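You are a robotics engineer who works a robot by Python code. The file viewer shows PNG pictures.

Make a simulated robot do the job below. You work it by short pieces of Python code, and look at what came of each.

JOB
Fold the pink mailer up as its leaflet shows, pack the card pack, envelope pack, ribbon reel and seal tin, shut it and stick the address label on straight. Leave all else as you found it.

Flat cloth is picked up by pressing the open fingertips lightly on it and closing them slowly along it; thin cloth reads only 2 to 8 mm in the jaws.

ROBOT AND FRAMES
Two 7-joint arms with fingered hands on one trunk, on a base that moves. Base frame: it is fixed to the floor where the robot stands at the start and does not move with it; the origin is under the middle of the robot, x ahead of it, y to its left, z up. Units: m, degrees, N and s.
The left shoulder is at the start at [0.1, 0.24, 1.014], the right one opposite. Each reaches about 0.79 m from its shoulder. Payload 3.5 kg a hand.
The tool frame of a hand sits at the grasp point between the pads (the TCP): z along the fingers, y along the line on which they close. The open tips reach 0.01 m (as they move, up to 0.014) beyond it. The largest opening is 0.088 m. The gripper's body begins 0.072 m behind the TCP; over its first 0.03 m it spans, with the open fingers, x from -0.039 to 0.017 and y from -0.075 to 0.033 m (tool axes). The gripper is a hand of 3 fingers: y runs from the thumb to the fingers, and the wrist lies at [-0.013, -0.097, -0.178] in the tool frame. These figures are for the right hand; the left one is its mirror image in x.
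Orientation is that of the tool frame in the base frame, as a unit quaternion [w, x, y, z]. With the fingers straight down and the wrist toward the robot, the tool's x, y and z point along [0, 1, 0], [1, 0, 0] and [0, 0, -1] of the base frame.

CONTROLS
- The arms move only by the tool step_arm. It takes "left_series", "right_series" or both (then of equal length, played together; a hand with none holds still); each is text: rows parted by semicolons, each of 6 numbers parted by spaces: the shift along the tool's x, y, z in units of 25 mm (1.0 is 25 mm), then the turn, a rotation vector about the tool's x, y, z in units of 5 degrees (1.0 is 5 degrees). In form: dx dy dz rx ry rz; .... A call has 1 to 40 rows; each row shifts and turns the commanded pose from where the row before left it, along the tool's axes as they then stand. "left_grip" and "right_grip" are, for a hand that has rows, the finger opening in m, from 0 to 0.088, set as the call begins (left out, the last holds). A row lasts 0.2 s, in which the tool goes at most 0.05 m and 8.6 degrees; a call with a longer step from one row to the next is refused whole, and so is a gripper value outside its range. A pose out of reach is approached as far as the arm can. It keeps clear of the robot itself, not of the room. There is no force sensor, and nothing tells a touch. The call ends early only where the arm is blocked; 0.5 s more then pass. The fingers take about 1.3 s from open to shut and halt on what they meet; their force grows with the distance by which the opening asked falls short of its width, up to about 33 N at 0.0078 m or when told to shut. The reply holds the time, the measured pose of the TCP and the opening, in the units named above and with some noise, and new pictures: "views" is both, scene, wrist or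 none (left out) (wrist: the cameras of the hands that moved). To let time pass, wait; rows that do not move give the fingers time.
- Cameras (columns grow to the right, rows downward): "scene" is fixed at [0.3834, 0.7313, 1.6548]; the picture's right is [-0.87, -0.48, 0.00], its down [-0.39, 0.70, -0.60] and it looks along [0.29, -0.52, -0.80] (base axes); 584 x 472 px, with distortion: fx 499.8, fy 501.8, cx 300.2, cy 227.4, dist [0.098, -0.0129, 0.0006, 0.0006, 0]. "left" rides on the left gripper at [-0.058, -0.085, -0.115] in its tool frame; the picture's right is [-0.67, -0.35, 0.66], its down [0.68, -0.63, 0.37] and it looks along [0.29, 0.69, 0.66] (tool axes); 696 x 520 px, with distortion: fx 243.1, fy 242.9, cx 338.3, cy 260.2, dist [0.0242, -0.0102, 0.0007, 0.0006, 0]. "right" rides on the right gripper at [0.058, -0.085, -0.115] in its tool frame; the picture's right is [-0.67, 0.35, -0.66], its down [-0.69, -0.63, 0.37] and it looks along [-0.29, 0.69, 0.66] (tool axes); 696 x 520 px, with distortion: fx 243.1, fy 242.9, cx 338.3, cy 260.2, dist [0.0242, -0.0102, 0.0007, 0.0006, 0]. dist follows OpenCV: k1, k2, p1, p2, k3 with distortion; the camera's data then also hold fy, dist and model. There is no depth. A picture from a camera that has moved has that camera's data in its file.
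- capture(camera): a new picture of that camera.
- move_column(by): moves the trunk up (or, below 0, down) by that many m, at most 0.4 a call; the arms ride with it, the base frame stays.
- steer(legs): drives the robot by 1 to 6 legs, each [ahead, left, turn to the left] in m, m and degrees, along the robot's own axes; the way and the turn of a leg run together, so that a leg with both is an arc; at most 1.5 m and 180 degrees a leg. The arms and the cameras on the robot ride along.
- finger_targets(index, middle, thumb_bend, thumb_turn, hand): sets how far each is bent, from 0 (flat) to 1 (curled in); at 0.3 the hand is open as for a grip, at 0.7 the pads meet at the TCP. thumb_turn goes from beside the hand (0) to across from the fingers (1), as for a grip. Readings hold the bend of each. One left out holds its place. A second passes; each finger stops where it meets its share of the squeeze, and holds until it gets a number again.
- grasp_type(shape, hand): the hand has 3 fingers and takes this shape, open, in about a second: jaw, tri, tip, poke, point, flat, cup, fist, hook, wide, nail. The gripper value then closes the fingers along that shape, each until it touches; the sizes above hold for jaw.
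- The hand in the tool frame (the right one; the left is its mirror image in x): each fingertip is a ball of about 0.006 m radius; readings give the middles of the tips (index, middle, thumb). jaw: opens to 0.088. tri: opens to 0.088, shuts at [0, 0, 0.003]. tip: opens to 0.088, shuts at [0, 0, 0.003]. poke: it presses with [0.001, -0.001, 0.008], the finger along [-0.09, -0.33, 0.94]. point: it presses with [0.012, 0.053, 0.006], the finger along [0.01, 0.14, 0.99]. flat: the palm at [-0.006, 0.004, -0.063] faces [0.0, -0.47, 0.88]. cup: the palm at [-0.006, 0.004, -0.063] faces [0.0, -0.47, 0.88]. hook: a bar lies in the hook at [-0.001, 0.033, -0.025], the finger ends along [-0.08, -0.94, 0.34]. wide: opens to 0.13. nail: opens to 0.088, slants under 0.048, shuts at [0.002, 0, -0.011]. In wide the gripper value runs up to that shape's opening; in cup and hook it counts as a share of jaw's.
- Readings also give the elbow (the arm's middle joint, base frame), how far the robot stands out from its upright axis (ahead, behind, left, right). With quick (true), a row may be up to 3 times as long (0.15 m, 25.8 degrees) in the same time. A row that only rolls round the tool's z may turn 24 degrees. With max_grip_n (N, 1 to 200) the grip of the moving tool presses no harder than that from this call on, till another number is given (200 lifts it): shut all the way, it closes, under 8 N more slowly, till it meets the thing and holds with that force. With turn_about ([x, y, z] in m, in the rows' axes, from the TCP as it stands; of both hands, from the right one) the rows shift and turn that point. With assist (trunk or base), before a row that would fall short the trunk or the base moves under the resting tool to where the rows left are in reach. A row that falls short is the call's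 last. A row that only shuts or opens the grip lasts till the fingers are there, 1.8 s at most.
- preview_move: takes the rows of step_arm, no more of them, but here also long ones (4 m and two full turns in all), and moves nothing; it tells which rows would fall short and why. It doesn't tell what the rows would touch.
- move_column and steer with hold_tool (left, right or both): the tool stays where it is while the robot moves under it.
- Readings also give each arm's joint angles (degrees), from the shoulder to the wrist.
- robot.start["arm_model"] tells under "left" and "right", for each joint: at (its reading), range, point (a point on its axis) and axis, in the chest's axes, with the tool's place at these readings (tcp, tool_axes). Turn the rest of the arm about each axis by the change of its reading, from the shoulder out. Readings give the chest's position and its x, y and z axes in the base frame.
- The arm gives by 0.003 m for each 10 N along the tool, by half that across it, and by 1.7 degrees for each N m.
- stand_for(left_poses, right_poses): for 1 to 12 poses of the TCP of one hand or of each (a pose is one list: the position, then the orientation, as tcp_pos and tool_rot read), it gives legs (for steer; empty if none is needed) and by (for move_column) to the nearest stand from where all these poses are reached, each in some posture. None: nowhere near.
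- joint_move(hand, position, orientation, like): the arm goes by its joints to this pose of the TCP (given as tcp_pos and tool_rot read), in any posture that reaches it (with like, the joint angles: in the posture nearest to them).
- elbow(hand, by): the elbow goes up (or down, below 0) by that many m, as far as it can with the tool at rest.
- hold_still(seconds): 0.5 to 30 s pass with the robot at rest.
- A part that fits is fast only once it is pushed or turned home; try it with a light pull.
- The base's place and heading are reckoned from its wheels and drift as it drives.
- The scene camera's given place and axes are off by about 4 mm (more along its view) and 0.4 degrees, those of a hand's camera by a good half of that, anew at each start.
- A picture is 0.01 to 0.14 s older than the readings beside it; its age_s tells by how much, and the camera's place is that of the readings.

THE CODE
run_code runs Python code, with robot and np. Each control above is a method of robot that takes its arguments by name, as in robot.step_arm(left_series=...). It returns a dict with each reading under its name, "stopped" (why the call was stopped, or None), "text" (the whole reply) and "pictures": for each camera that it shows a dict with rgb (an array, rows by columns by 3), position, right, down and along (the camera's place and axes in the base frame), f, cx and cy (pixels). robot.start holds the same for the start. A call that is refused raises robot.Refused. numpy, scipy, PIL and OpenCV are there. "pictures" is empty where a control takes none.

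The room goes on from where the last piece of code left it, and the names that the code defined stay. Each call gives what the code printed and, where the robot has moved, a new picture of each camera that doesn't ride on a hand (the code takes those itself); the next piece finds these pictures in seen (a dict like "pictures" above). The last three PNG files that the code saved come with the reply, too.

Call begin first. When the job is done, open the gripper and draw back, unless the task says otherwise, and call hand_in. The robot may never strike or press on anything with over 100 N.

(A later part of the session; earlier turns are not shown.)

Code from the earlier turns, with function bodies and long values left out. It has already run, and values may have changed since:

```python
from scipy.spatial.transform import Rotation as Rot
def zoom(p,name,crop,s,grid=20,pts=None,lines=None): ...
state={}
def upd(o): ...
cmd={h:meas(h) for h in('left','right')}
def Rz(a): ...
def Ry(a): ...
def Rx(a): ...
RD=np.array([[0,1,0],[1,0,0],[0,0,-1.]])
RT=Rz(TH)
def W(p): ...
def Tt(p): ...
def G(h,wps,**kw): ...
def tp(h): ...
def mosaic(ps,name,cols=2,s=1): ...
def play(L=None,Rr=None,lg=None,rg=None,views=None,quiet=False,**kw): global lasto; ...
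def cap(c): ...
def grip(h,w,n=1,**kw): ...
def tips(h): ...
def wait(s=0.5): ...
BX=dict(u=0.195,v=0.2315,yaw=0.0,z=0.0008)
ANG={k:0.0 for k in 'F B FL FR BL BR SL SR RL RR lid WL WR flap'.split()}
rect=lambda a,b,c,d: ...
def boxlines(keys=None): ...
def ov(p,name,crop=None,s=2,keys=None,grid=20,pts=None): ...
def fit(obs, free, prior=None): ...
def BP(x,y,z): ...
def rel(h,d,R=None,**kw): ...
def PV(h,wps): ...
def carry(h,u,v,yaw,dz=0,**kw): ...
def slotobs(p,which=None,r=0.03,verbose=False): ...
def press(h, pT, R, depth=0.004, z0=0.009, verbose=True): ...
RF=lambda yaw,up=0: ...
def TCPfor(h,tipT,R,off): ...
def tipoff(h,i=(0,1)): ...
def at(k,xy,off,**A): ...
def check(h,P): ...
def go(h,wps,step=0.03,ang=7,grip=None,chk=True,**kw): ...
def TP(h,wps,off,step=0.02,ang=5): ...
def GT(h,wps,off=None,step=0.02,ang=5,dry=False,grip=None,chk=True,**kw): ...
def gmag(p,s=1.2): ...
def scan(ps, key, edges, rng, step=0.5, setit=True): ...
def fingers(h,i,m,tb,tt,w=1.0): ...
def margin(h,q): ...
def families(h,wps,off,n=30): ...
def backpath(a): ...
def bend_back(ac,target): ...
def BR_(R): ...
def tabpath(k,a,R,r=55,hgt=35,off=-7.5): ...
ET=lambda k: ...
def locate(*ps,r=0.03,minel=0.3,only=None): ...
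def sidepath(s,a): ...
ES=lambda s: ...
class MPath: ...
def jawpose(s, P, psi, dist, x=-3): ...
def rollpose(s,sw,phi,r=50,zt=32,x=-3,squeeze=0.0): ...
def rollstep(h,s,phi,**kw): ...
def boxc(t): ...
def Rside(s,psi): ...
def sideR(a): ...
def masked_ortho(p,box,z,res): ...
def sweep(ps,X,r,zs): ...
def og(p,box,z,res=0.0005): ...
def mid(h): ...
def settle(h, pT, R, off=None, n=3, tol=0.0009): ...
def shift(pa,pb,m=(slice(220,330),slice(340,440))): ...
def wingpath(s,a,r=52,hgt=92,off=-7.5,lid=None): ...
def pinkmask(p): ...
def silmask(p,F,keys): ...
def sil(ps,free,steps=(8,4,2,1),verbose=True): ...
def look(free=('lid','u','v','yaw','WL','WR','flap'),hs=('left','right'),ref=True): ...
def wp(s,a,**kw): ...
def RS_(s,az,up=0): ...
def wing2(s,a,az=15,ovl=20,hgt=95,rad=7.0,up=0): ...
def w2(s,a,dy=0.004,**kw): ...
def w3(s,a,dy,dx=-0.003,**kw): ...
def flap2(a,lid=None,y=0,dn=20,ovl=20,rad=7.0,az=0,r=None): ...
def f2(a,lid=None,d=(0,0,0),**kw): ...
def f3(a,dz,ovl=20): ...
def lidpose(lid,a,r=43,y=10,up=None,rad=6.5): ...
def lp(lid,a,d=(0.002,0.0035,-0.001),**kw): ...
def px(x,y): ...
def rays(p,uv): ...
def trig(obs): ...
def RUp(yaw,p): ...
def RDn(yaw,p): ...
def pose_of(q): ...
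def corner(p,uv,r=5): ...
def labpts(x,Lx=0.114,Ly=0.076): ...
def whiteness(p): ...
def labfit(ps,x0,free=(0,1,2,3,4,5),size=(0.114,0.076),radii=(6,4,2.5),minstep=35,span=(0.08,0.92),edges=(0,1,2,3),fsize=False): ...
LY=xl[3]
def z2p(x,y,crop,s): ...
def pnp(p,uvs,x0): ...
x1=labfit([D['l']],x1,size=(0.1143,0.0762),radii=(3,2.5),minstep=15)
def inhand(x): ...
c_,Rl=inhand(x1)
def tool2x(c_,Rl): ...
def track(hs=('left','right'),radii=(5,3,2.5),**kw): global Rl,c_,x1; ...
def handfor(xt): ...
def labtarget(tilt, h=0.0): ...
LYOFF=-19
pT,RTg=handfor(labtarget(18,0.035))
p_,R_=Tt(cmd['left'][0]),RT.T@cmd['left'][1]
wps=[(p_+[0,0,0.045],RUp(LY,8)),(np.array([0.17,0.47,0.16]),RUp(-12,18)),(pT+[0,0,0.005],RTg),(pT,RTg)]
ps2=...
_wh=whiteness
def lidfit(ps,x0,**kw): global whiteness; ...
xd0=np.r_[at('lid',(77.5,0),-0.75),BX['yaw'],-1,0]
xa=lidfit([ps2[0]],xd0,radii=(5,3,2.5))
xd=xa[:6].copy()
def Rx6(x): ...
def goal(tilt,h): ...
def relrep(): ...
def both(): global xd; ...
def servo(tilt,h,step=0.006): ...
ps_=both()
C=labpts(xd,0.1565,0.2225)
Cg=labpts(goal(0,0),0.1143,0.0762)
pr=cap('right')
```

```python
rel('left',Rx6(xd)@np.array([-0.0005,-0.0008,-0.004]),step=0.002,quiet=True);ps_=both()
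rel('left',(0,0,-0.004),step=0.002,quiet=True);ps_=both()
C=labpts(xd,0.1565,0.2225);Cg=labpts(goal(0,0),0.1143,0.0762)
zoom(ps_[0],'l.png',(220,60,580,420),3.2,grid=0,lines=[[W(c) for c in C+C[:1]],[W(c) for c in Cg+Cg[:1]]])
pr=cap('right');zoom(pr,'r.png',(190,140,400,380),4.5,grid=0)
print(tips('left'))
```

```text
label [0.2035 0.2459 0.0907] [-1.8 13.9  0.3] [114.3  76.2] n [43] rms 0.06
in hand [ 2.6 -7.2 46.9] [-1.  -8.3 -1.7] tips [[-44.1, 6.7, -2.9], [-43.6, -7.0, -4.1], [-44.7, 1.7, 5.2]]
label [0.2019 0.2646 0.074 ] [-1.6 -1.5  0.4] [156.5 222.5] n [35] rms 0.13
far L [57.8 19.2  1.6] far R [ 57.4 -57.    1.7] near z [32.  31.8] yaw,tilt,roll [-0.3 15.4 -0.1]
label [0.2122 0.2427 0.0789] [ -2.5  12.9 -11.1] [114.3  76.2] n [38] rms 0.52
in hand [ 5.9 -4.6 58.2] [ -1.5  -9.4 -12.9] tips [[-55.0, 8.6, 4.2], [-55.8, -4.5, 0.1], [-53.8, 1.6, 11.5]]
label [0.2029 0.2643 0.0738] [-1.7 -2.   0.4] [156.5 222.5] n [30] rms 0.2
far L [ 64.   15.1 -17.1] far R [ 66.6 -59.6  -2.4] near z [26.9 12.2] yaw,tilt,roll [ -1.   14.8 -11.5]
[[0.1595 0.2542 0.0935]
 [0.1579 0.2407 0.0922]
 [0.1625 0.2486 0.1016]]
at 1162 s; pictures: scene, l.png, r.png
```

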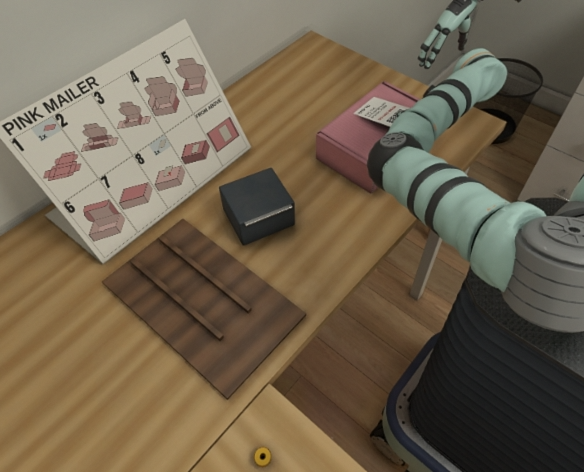

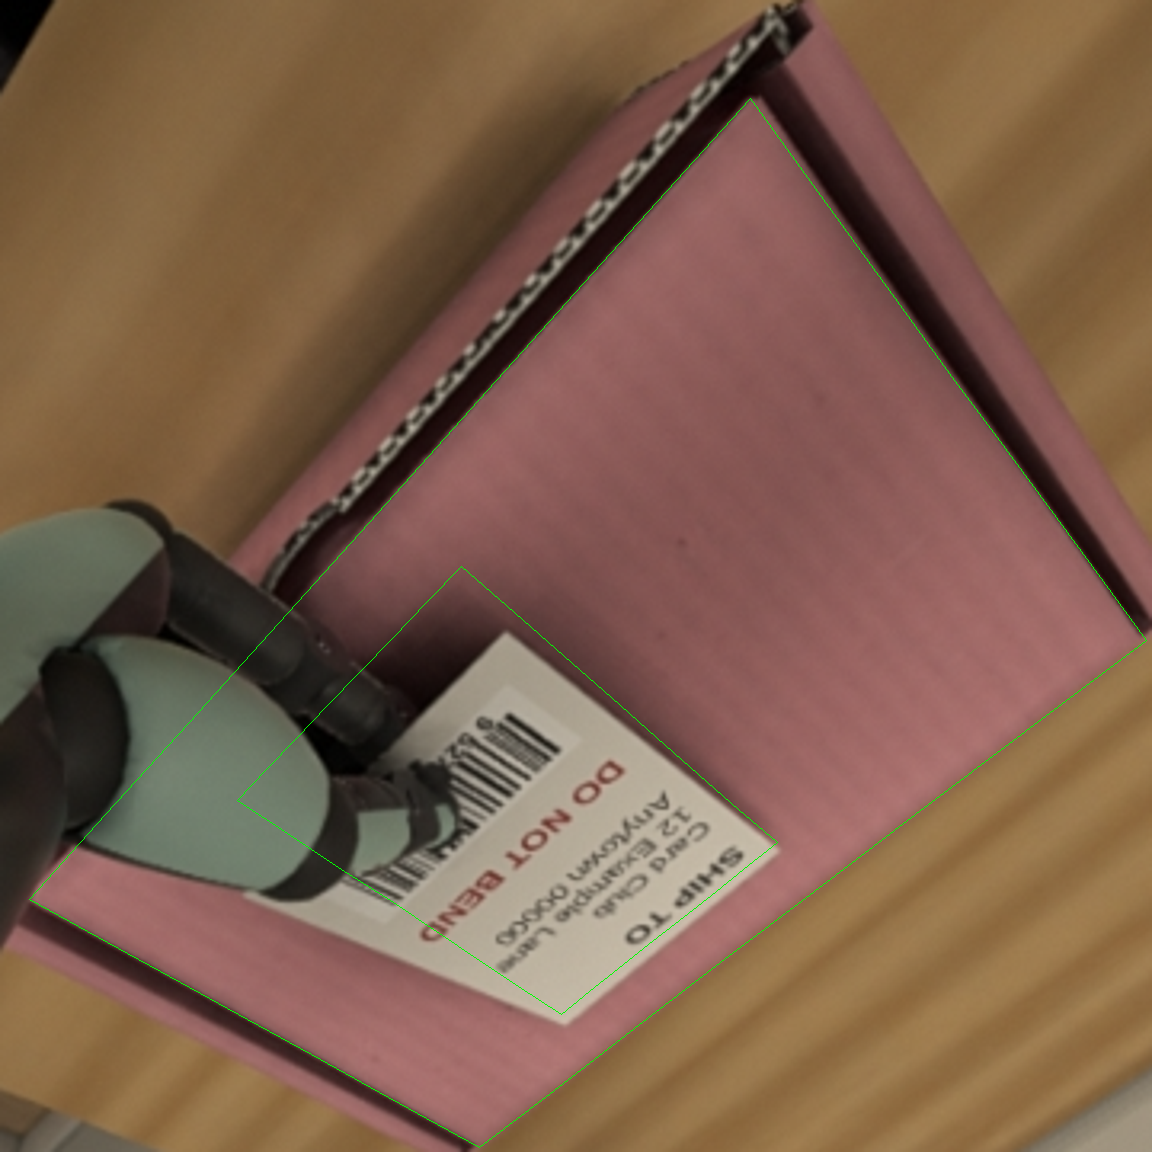

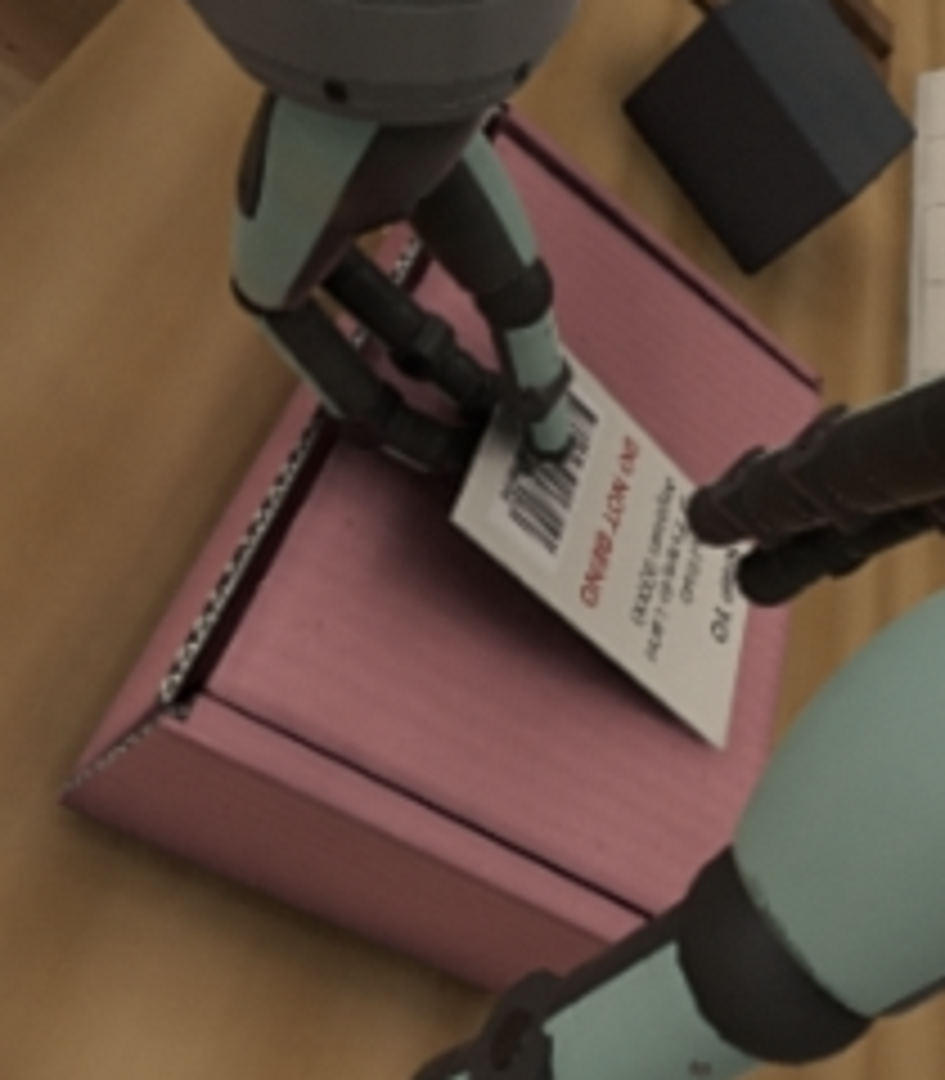

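```python
c_,Rl=inhand(goal(12.5,0.002));ps_=both()
Rp=Rz(xd[3]+84)@RD
def LD(x,y,z): return xd[:3]+Rx6(xd)@np.array([x,y,z])/1000
wps=[(LD(50,-110,90),Rp),(LD(50,-19,60),Rp),(LD(49,-19,35),Rp)]
if GT('right',wps,np.zeros(3),dry=True):
    G('right',wps,grip=0.034,step=0.012,ang=3)
    def inlid(P): return np.round((np.array(P)-xd[:3])@Rx6(xd)*1000,1)
    print(inlid(tips('right')),inlid(tips('left')))
    pl=cap('left');pr=cap('right')
    zoom(pl,'l.png',(260,200,560,500),3.5,grid=0,pts=[W(t) for t in tips('right')])
    zoom(pr,'r.png',(120,100,480,460),3,grid=0,pts=[W(t) for t in tips('left')]+[W(c) for c in labpts(x1,0.1143,0.0762)])
```

```text
label [0.2049 0.2448 0.0887] [-2.  11.7  0.1] [114.3  76.2] n [43] rms 0.04
in hand [  3.6 -10.8  47.7] [ -0.9 -10.5  -2. ] tips [[-45.7, 7.8, -4.5], [-46.6, -5.8, -6.1], [-44.3, 2.3, 4.0]]
label [0.2027 0.2643 0.0739] [-1.7 -2.   0.4] [156.5 222.5] n [31] rms 0.22
far L [59.  18.4  0.9] far R [ 58.7 -57.8   1.4] near z [28.6 28.1] yaw,tilt,roll [-0.3 13.8 -0.4]
ok
right T [0.2496 0.2407 0.1104] err mm [-0.3 -3.  -0.1] rot err [ 0.2  0.  -0.2] w 0.0335 q [ 102   52 -115   73  -35   51   89]
[[ 46.5   0.3  31.5]
 [ 60.    0.7  31.7]
 [ 46.6 -45.1  32.3]] [[-42.2 -11.1  21. ]
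 [-43.4 -24.7  19.8]
 [-40.5 -16.   29.4]]
at 1170 s; pictures: scene, l.png, r.png
```

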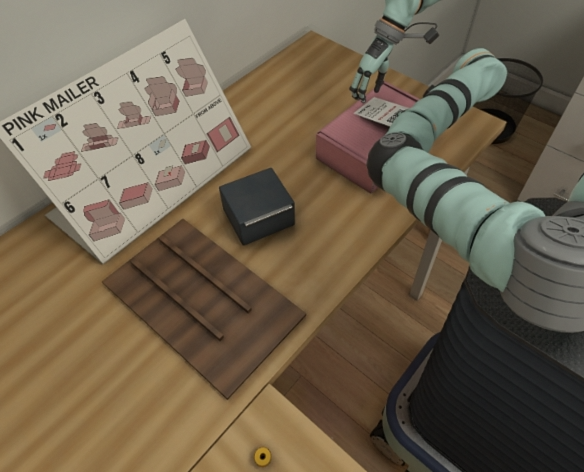

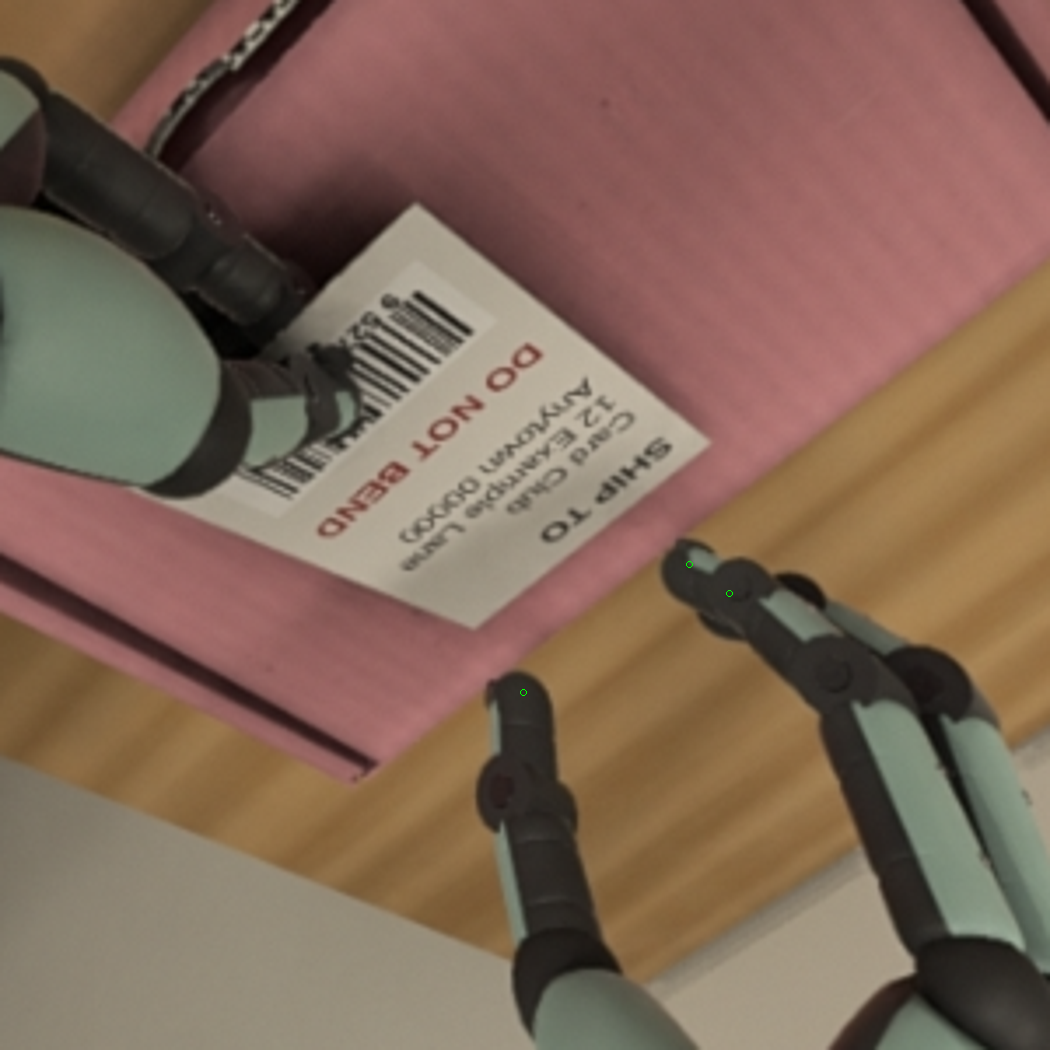

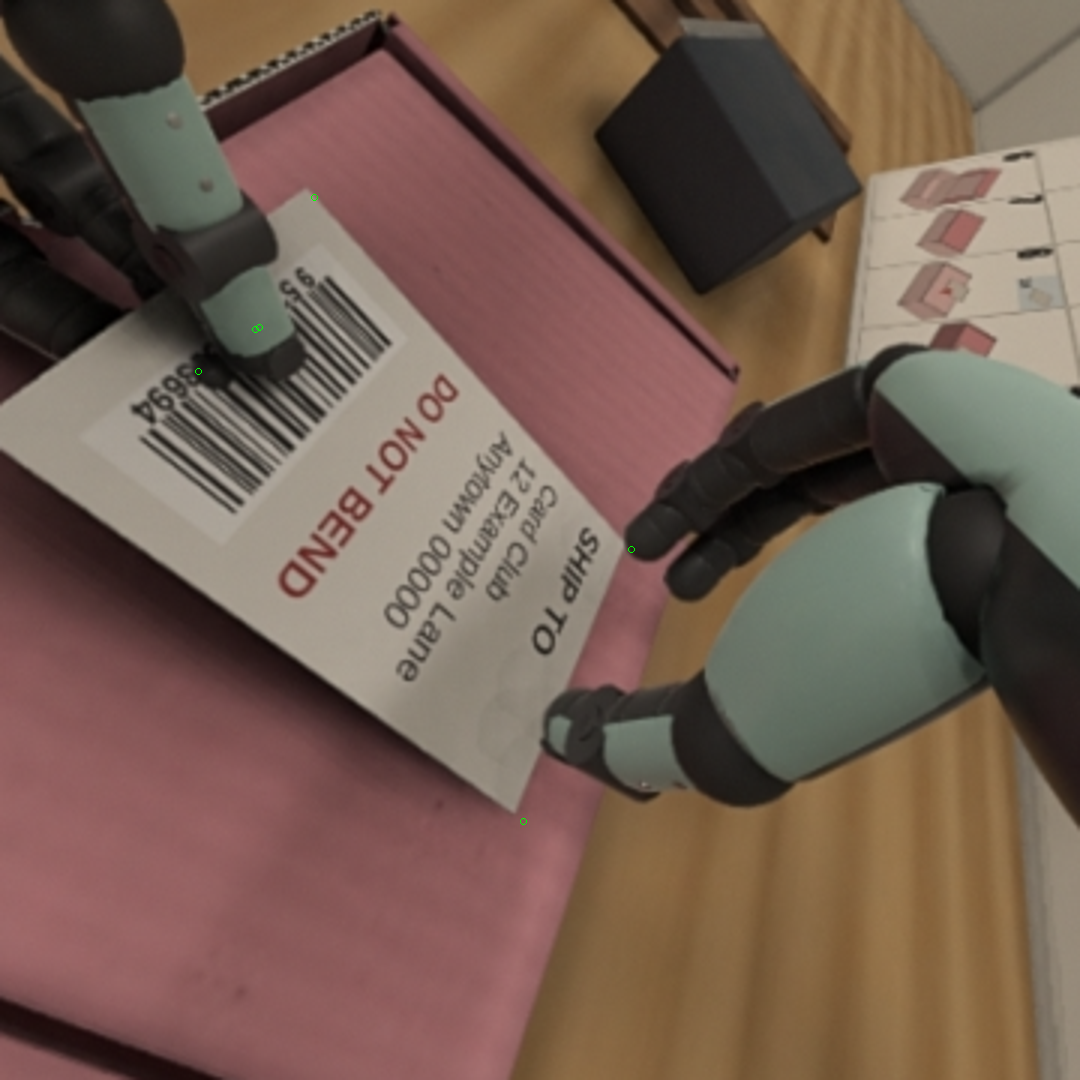

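```python
rel('right',Rx6(xd)@np.array([-0.001,0.003,-0.016]),step=0.006,quiet=True)
print(inlid(tips('right')))
dz=(inlid(tips('right'))[[0,2],2].mean()-9.0)/1000
rel('right',(0,0,-dz),step=0.003)
print(inlid(tips('right')))
ps_=both()
print(state['left_bend'])
upd(robot.finger_targets(thumb_bend=0.5,hand='left'))
print(state['left_bend'],inlid(tips('left')),inlid(tips('right')))
ps_=both()
pr=cap('right')
zoom(ps_[0],'l.png',(260,200,560,500),3.5,grid=0,lines=[[W(c) for c in Cg+Cg[:1]]])
zoom(pr,'r.png',(60,60,480,480),2.5,grid=0)
```

```text
[[ 45.8   2.   16.7]
 [ 59.2   2.4  16.8]
 [ 45.9 -43.4  17.5]]
right T [0.2479 0.2422 0.0907] err mm [-1.7 -4.6  4.3] rot err [ 0.  -0.1 -0.3] w 0.0343 q [ 100   50 -114   72  -34   50   89]
[[ 43.2   1.8  12.3]
 [ 57.5   2.   12. ]
 [ 44.1 -43.8  12.7]]
label [0.2044 0.2447 0.0883] [-2.3 11.5  0.1] [114.3  76.2] n [34] rms 0.06
in hand [  4.4 -10.8  47.5] [ -1.6 -10.7  -1.7] tips [[-45.6, 8.1, -4.4], [-46.4, -5.5, -5.9], [-45.9, 3.2, 4.1]]
label [0.2023 0.2646 0.0738] [-1.9 -2.   0.4] [156.5 222.5] n [36] rms 0.22
far L [59.2 17.9  1. ] far R [ 58.6 -58.3   1.3] near z [28.2 27.8] yaw,tilt,roll [-0.5 13.6 -0.3]
[0.7, 0.71, 0.7, 1.0]
[0.7, 0.71, 0.67, 1.0] [[-43.3 -10.9  21.3]
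 [-41.9 -25.9  20.4]
 [-34.3 -17.9  40.5]] [[ 44.7   1.7  12. ]
 [ 58.1   2.3  12.6]
 [ 44.2 -43.2  12.9]]
label [0.2047 0.2448 0.0897] [-2.3 12.8  0.2] [114.3  76.2] n [33] rms 0.05
in hand [  4.1 -12.3  47.3] [-1.6 -9.5 -1.6] tips [[-46.8, 8.3, -6.8], [-45.0, -6.6, -7.3], [-43.0, 1.3, 14.0]]
label [0.2025 0.2644 0.0737] [-1.7 -2.1  0.5] [156.5 222.5] n [35] rms 0.36
far L [58.9 18.1  1.1] far R [ 58.2 -58.1   1.6] near z [31.  30.4] yaw,tilt,roll [-0.7 14.9 -0.4]
at 1173 s; pictures: scene, l.png, r.png
```

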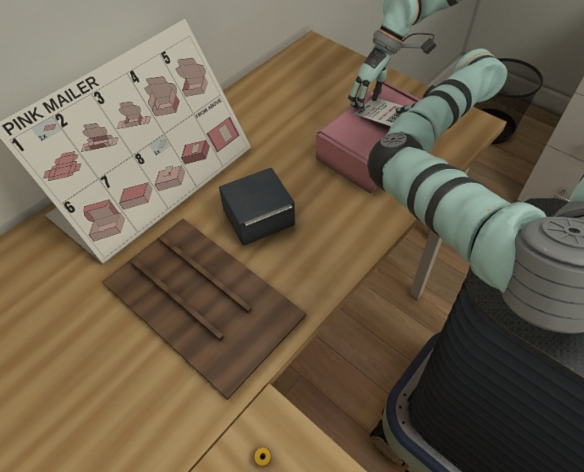

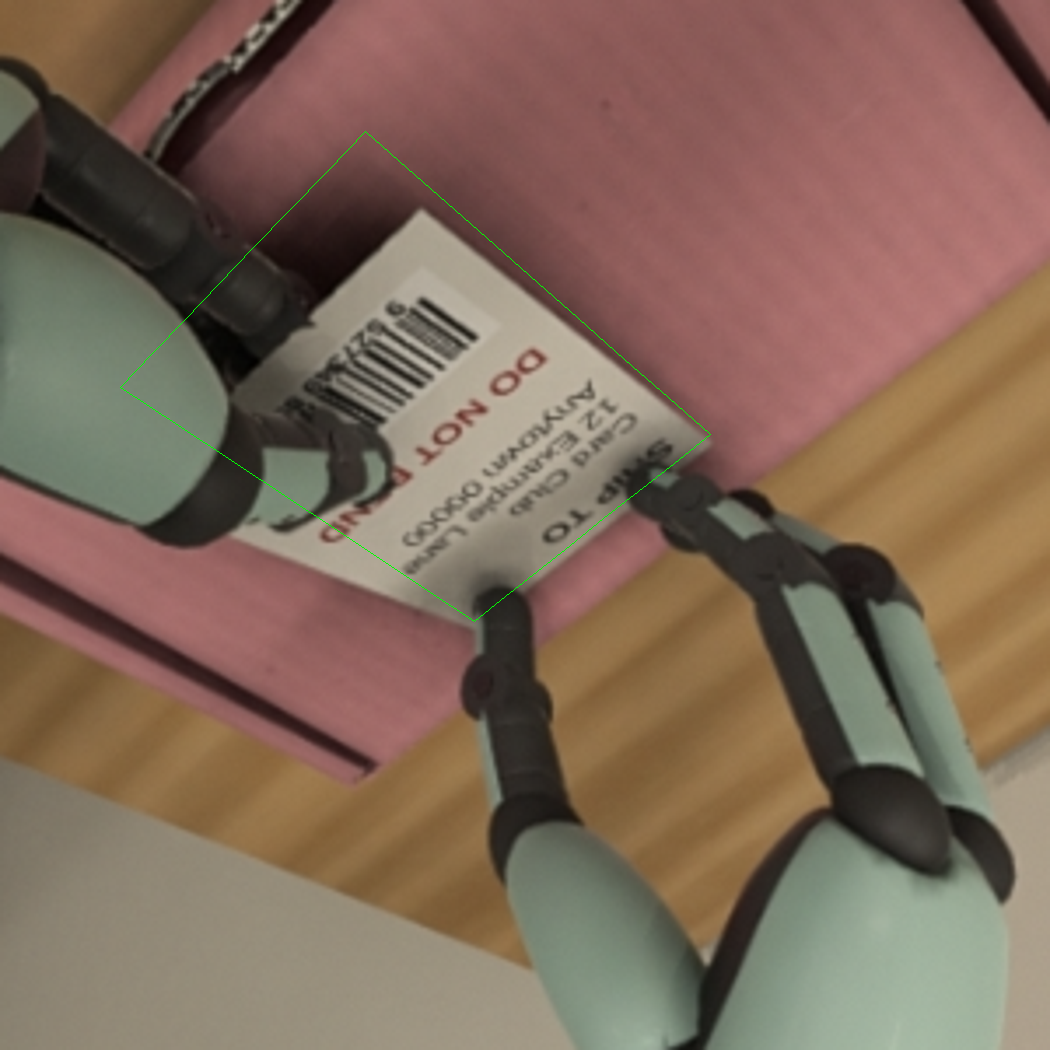

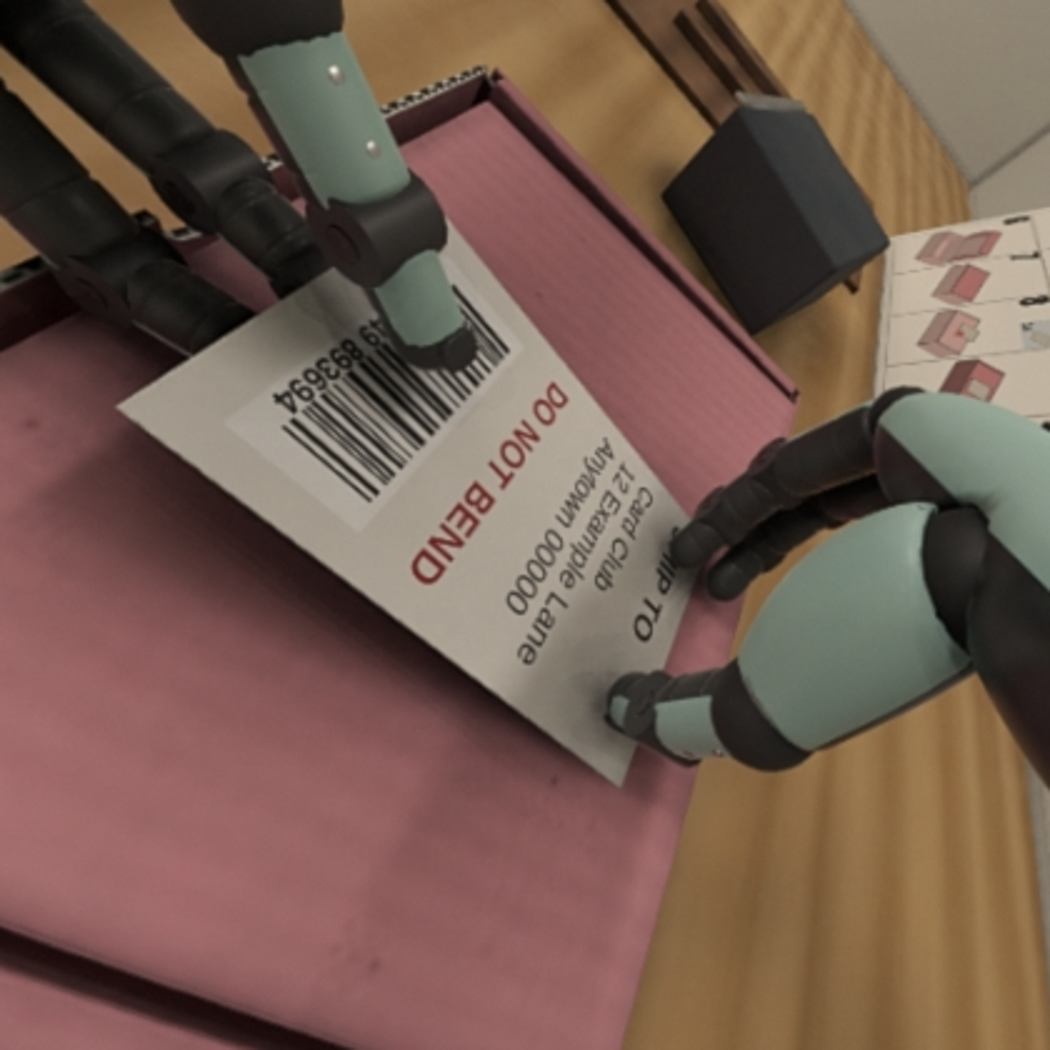

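```python
pl_,Rl_=cmd['left'];pr_,Rr_=cmd['right'];ex=RT@Rz(xd[3])[:,0]
n=10
L=[(pl_-ex*0.032*(i+1)/n+np.array([0,0,-0.001*min(i+1,2)]),Rl_) for i in range(n)]
Rr=[(pr_+np.array([0,0,-0.003*min(1,max(0,(i-2)/5))]),Rr_) for i in range(n)]
play(L=L,Rr=Rr)
print(inlid(tips('left')),inlid(tips('right')))
c_,Rl=inhand(goal(0,0.001)+np.r_[0.001,-0.001,0,0,0,0]);ps_=both()
pr=cap('right')
zoom(ps_[0],'l.png',(260,180,580,500),3.3,grid=0,lines=[[W(c) for c in Cg+Cg[:1]]])
zoom(pr,'r.png',(60,60,480,480),2.5,grid=0)
```

```text
left T [0.1243 0.2513 0.0948] err mm [-1.9  1.5 -3.3] rot err [ 0.5 -0.3 -0.2] w 0.0169 q [  83   -1  -75   82   80 -118  -46]
right T [0.2483 0.2433 0.0862] err mm [-1.3 -3.5  2.8] rot err [ 0.2  0.  -0.4] w 0.035 q [  99   50 -114   71  -34   50   88]
[[-74.9 -10.2  20.4]
 [-74.8 -23.4  22.7]
 [-63.  -18.3  49.4]] [[ 44.    3.6   7.9]
 [ 58.    3.1   7.6]
 [ 44.  -43.3   9.4]]
label [0.1979 0.2462 0.0749] [-2.3 -1.6  0.2] [114.3  76.2] n [33] rms 0.1
in hand [ 4.4 -9.6 75.6] [ -1.2 -23.9  -1.7] tips [[-71.1, 7.2, 18.3], [-70.8, -6.0, 20.5], [-59.4, -1.0, 47.3]]
label [0.1999 0.2667 0.0732] [-2.1 -1.8  0.1] [156.5 222.5] n [22] rms 0.06
far L [56.1 17.4  1.6] far R [ 55.8 -58.8   1.6] near z [2. 2.] yaw,tilt,roll [-0.2  0.2  0. ]
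at 1175 s; pictures: scene, l.png, r.png
```

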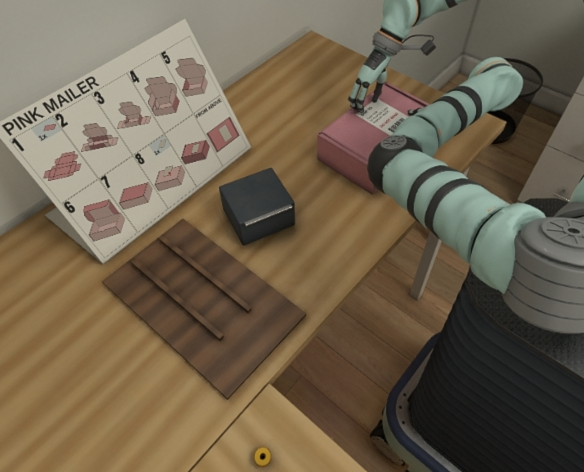

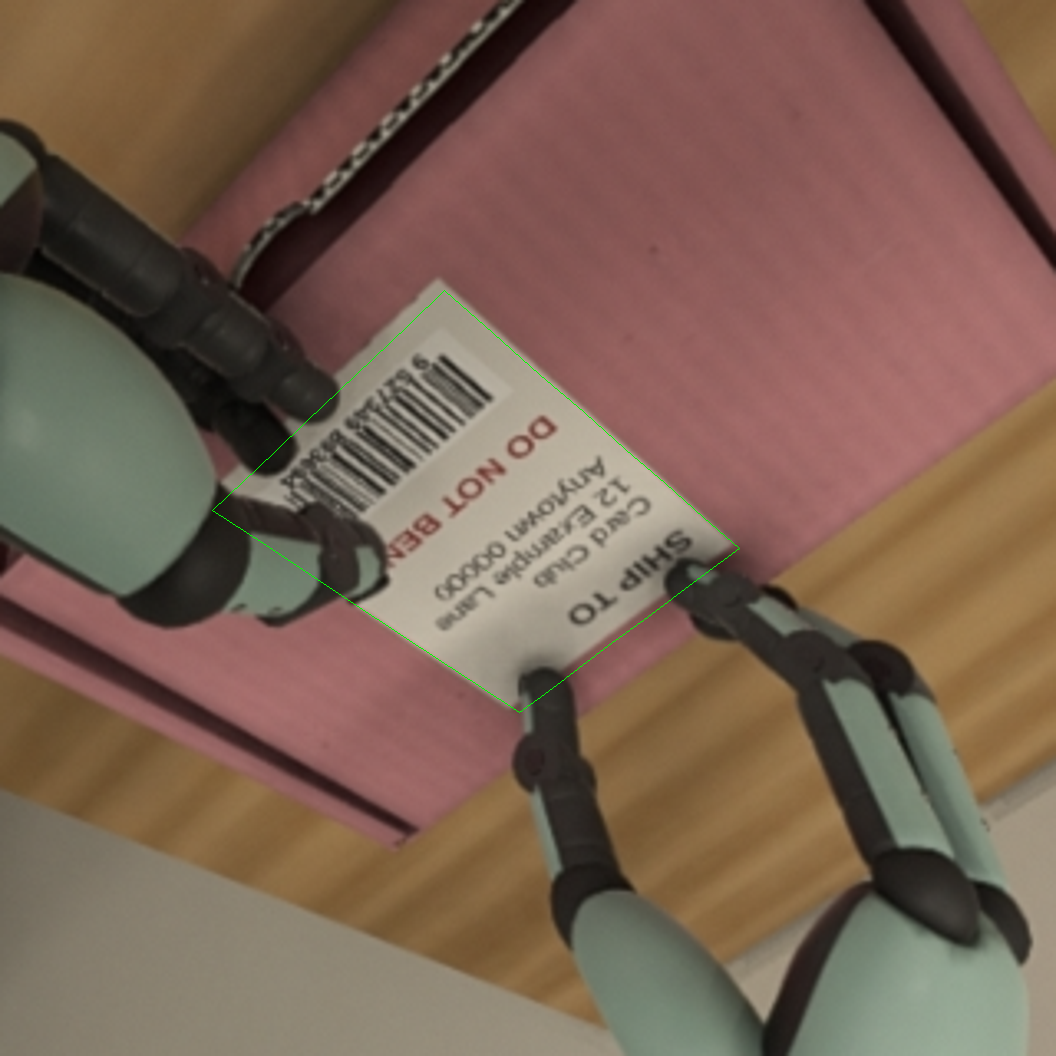

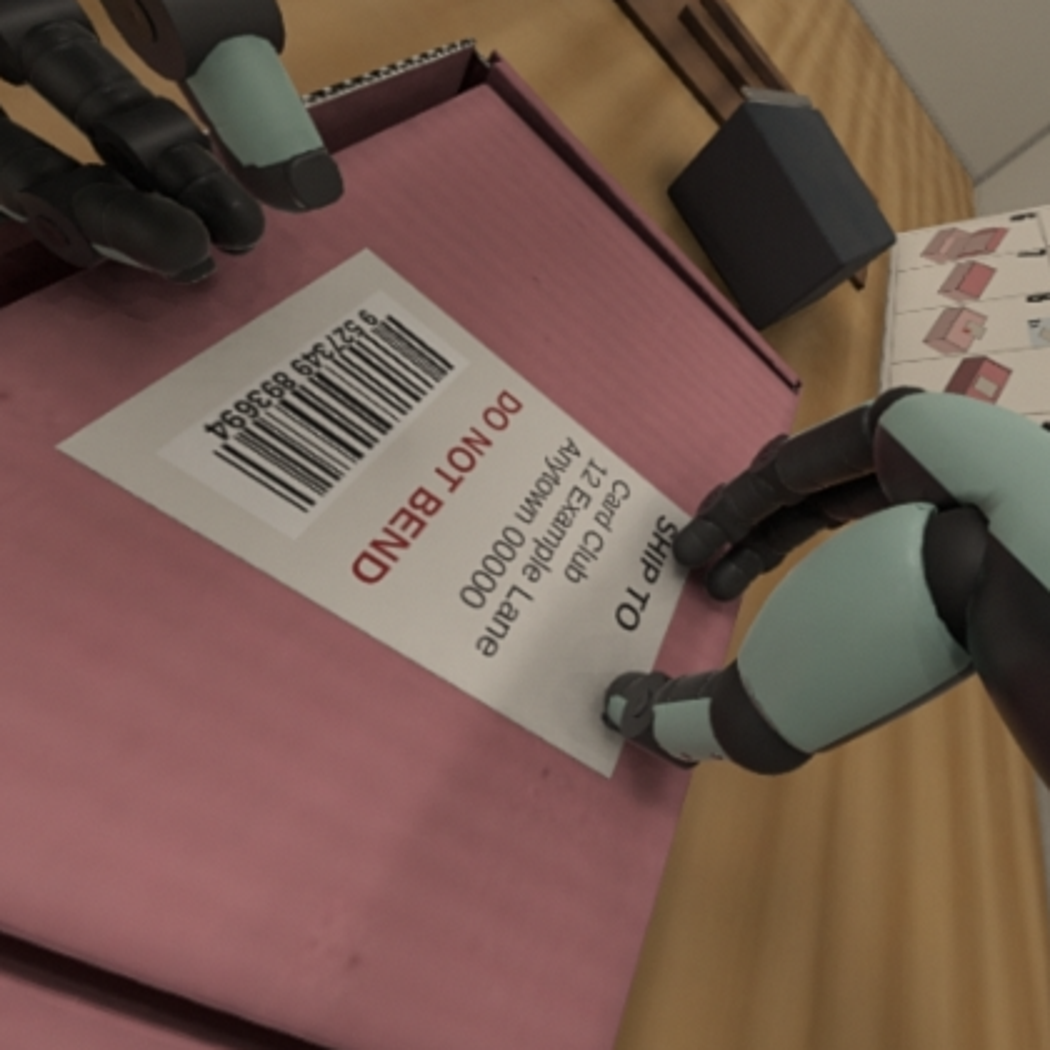

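```python
rel('left',(-0.03,0.0,0.03),step=0.01,quiet=True)
rel('left',(-0.01,0.06,0.02),step=0.012,quiet=True)
Rp=Rz(xd[3]+88)@RD
def dab(x,y=-20,over=5.0,hold=0.8):
    G('right',[(LD(x,y+3.5,24),Rp)],step=0.01,quiet=True)
    G('right',[(LD(x,y+3.5,11.5-over),Rp)],step=0.005,quiet=True);wait(hold)
    e=(tp('right')[0]-Tt(cmd['right'][0]))*1000
    print(x,y,'tips',inlid(tips('right')).tolist(),'err z',round(e[2],1))
    G('right',[(LD(x,y+3.5,24),Rp)],step=0.008,quiet=True)
rel('right',(0,0,-0.002),quiet=True);wait(0.8);print(inlid(tips('right')))
rel('right',(0,0,0.018),step=0.008,quiet=True)
for x in (40,15): dab(x)
pl=cap('left');pr=cap('right')
x1=labfit([pl],x1,size=(0.1143,0.0762),radii=(4,3,2.5),minstep=15)[:6];xd=lidfit([pl],xd,radii=(4,3,2.5))[:6];relrep()
mosaic([pl,pr],'m.png')
```

```text
[[ 45.9   2.7   9.2]
 [ 59.8   2.3   9. ]
 [ 45.9 -44.6  10.1]]
40 -20 tips [[34.7, 2.6, 9.2], [47.6, 1.2, 8.4], [38.6, -43.7, 10.5]] err z 5.5
15 -20 tips [[10.0, 2.7, 11.7], [24.9, 1.4, 11.5], [13.5, -43.7, 11.3]] err z 8.0
label [0.1976 0.2445 0.0745] [-2.4 -2.3 -0. ] [114.3  76.2] n [38] rms 0.23
label [0.1971 0.265  0.0743] [-2.  -1.9  0.5] [156.5 222.5] n [25] rms 0.06
far L [58.7 17.1  0.4] far R [ 58.1 -59.1   1.2] near z [ 0.3 -0.4] yaw,tilt,roll [-0.4 -0.4 -0.6]
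at 1190 s; pictures: scene, m.png
```

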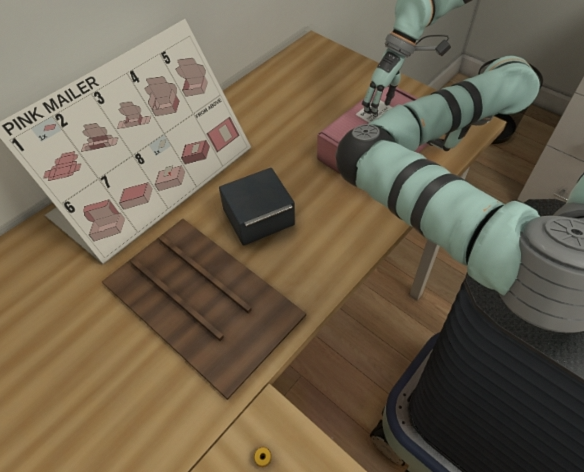

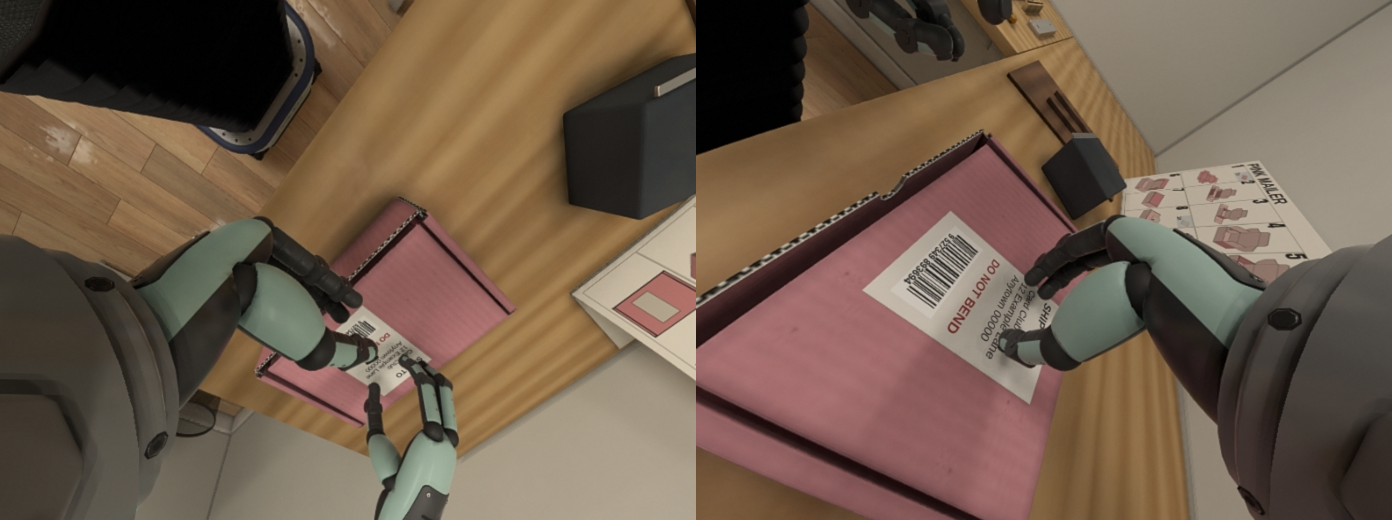

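```python
for z in (18,15,13,11,9,7):
    G('right',[(LD(12,-16.5,z),Rp)],step=0.005,quiet=True);wait(0.5)
    print(z,'tcp',inlid(tp('right')[0]),'tips z',inlid(tips('right'))[:,2],state['right_bend'],np.round(state['right_joint angles']))
pl=cap('left');pr=cap('right')
zoom(pl,'l.png',(240,180,540,480),3.5,grid=0,pts=[W(t) for t in tips('right')])
zoom(pr,'r.png',(0,100,480,500),2.5,grid=0)
G('right',[(LD(12,-16.5,26),Rp)],step=0.008)
```

```text
18 tcp [ 10.6 -19.8  20. ] tips z [17.1 16.2 17.7] [0.55, 0.54, 0.53, 1.0] [ 104.   56. -117.   85.  -33.   44.   89.]
15 tcp [  9.4 -18.7  16.9] tips z [14.1 13.1 14.6] [0.55, 0.54, 0.53, 1.0] [ 103.   55. -117.   84.  -33.   44.   89.]
13 tcp [ 10.8 -18.   14.9] tips z [12.  11.1 12.6] [0.55, 0.54, 0.53, 1.0] [ 103.   55. -117.   84.  -33.   44.   89.]
11 tcp [ 10.7 -18.3  12.7] tips z [ 9.8  8.9 10.4] [0.55, 0.55, 0.53, 1.0] [ 102.   55. -117.   84.  -33.   44.   88.]
9 tcp [ 11.2 -18.2  12.2] tips z [9.3 8.4 9.2] [0.55, 0.55, 0.56, 1.0] [ 102.   55. -117.   84.  -33.   44.   88.]
7 tcp [ 10.7 -18.1  11.8] tips z [8.8 8.4 8.9] [0.55, 0.55, 0.54, 1.0] [ 102.   55. -117.   84.  -33.   44.   89.]
right T [0.2076 0.2456 0.0997] err mm [-0.1 -2.4 -0.8] rot err [ 0.5  0.1 -0.2] w 0.0343 q [ 104   56 -117   85  -33   45   89]
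at 1197 s; pictures: scene, l.png, r.png
```

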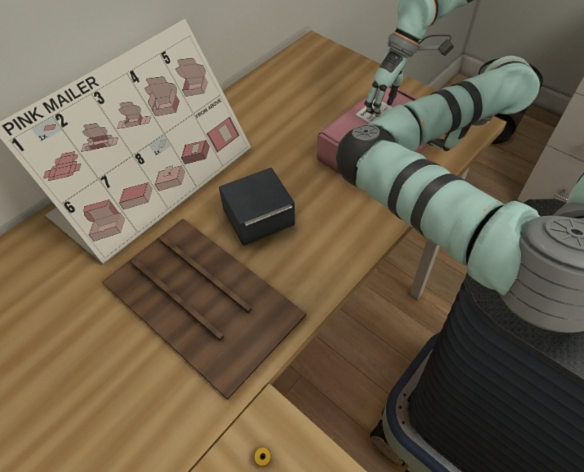

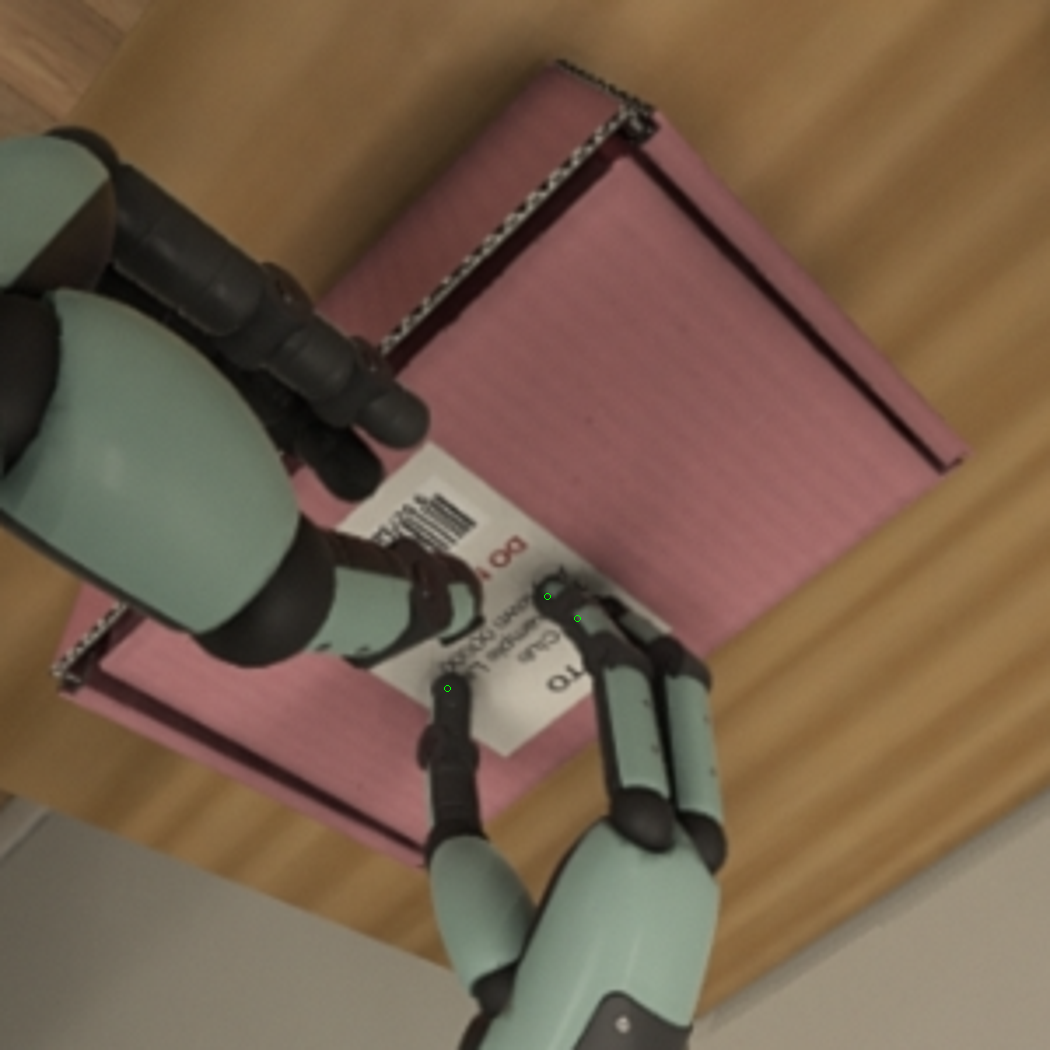

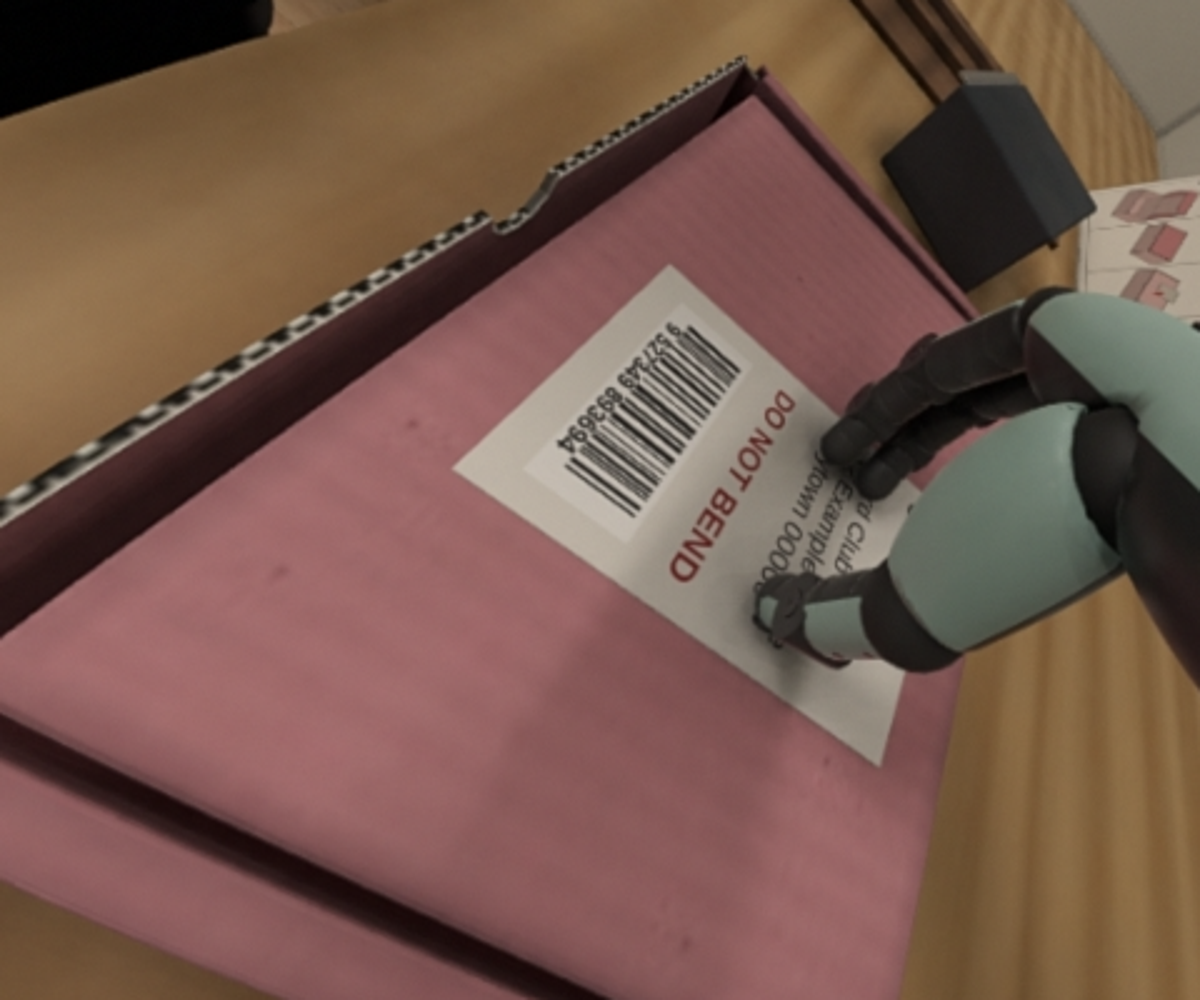

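```python
p_,R_=Tt(cmd['left'][0]),RT.T@cmd['left'][1]
G('left',[(np.array([0.11,0.36,0.19]),R_),(np.array([0.14,0.46,0.20]),RUp(-25,25))],step=0.014,ang=3)
for x in (-5,-24,-42): dab(x,over=4.5)
grip('right',0.0,3,max_grip_n=200)
for x in (-38,-18,2,22,42): dab(x,over=4.5,hold=0.6)
grip('right',0.048,3)
for x in (45,-44): dab(x,over=4.5)
rel('right',(0,0,0.06),step=0.012)
pl=cap('left');pr=cap('right')
mosaic([pl,pr],'m.png')
```

```text
left T [0.1403 0.4588 0.2008] err mm [ 0.3 -1.2  0.8] rot err [ 0.4 -0.3 -0.4] w 0.0178 q [  66   43  -47  127   99 -121  -80]
-5 -20 tips [[-9.6, 3.4, 8.9], [4.3, 3.1, 8.1], [-6.5, -43.7, 9.8]] err z 4.9
-24 -20 tips [[-30.3, 3.1, 7.4], [-16.4, 2.7, 6.7], [-26.8, -43.8, 8.9]] err z 3.3
-42 -20 tips [[-47.7, 1.5, 8.3], [-33.4, 1.1, 8.0], [-45.0, -45.3, 9.6]] err z 4.2
right T [0.1529 0.2444 0.0976] err mm [-0.9 -5.4  0.9] rot err [ 0.3  0.1 -0.2] w 0.0002 q [ 107   62 -121  100  -34   34   96]
-38 -20 tips [[-45.8, -24.9, 10.1], [-29.8, -21.1, 8.4], [-38.5, -19.3, 10.4]] err z 3.3
-18 -20 tips [[-24.3, -24.6, 8.9], [-9.1, -20.6, 8.2], [-17.0, -19.0, 9.2]] err z 2.2
2 -20 tips [[-6.9, -23.4, 10.9], [8.0, -20.0, 10.0], [0.4, -17.9, 11.1]] err z 4.0
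22 -20 tips [[14.8, -23.5, 10.4], [29.9, -19.6, 9.4], [22.1, -18.0, 10.6]] err z 3.6
42 -20 tips [[34.4, -24.6, 10.5], [49.1, -20.5, 9.4], [41.7, -19.0, 10.8]] err z 3.7
right T [0.2347 0.2403 0.1008] err mm [-3.  -6.6  1.3] rot err [ 0.2  0.  -0.2] w 0.0475 q [ 101   52 -115   75  -34   51   85]
45 -20 tips [[39.4, 8.3, 9.2], [53.6, 6.9, 9.0], [41.4, -53.3, 9.7]] err z 5.5
-44 -20 tips [[-50.9, 6.6, 7.3], [-37.4, 5.7, 7.7], [-47.7, -55.4, 8.3]] err z 3.5
right T [0.1461 0.2433 0.1602] err mm [-5.8 -6.5  3.5] rot err [ 0.3  0.  -0.2] w 0.0479 q [ 116   66 -122  104  -37   40  100]
at 1245 s; pictures: scene, m.png
```

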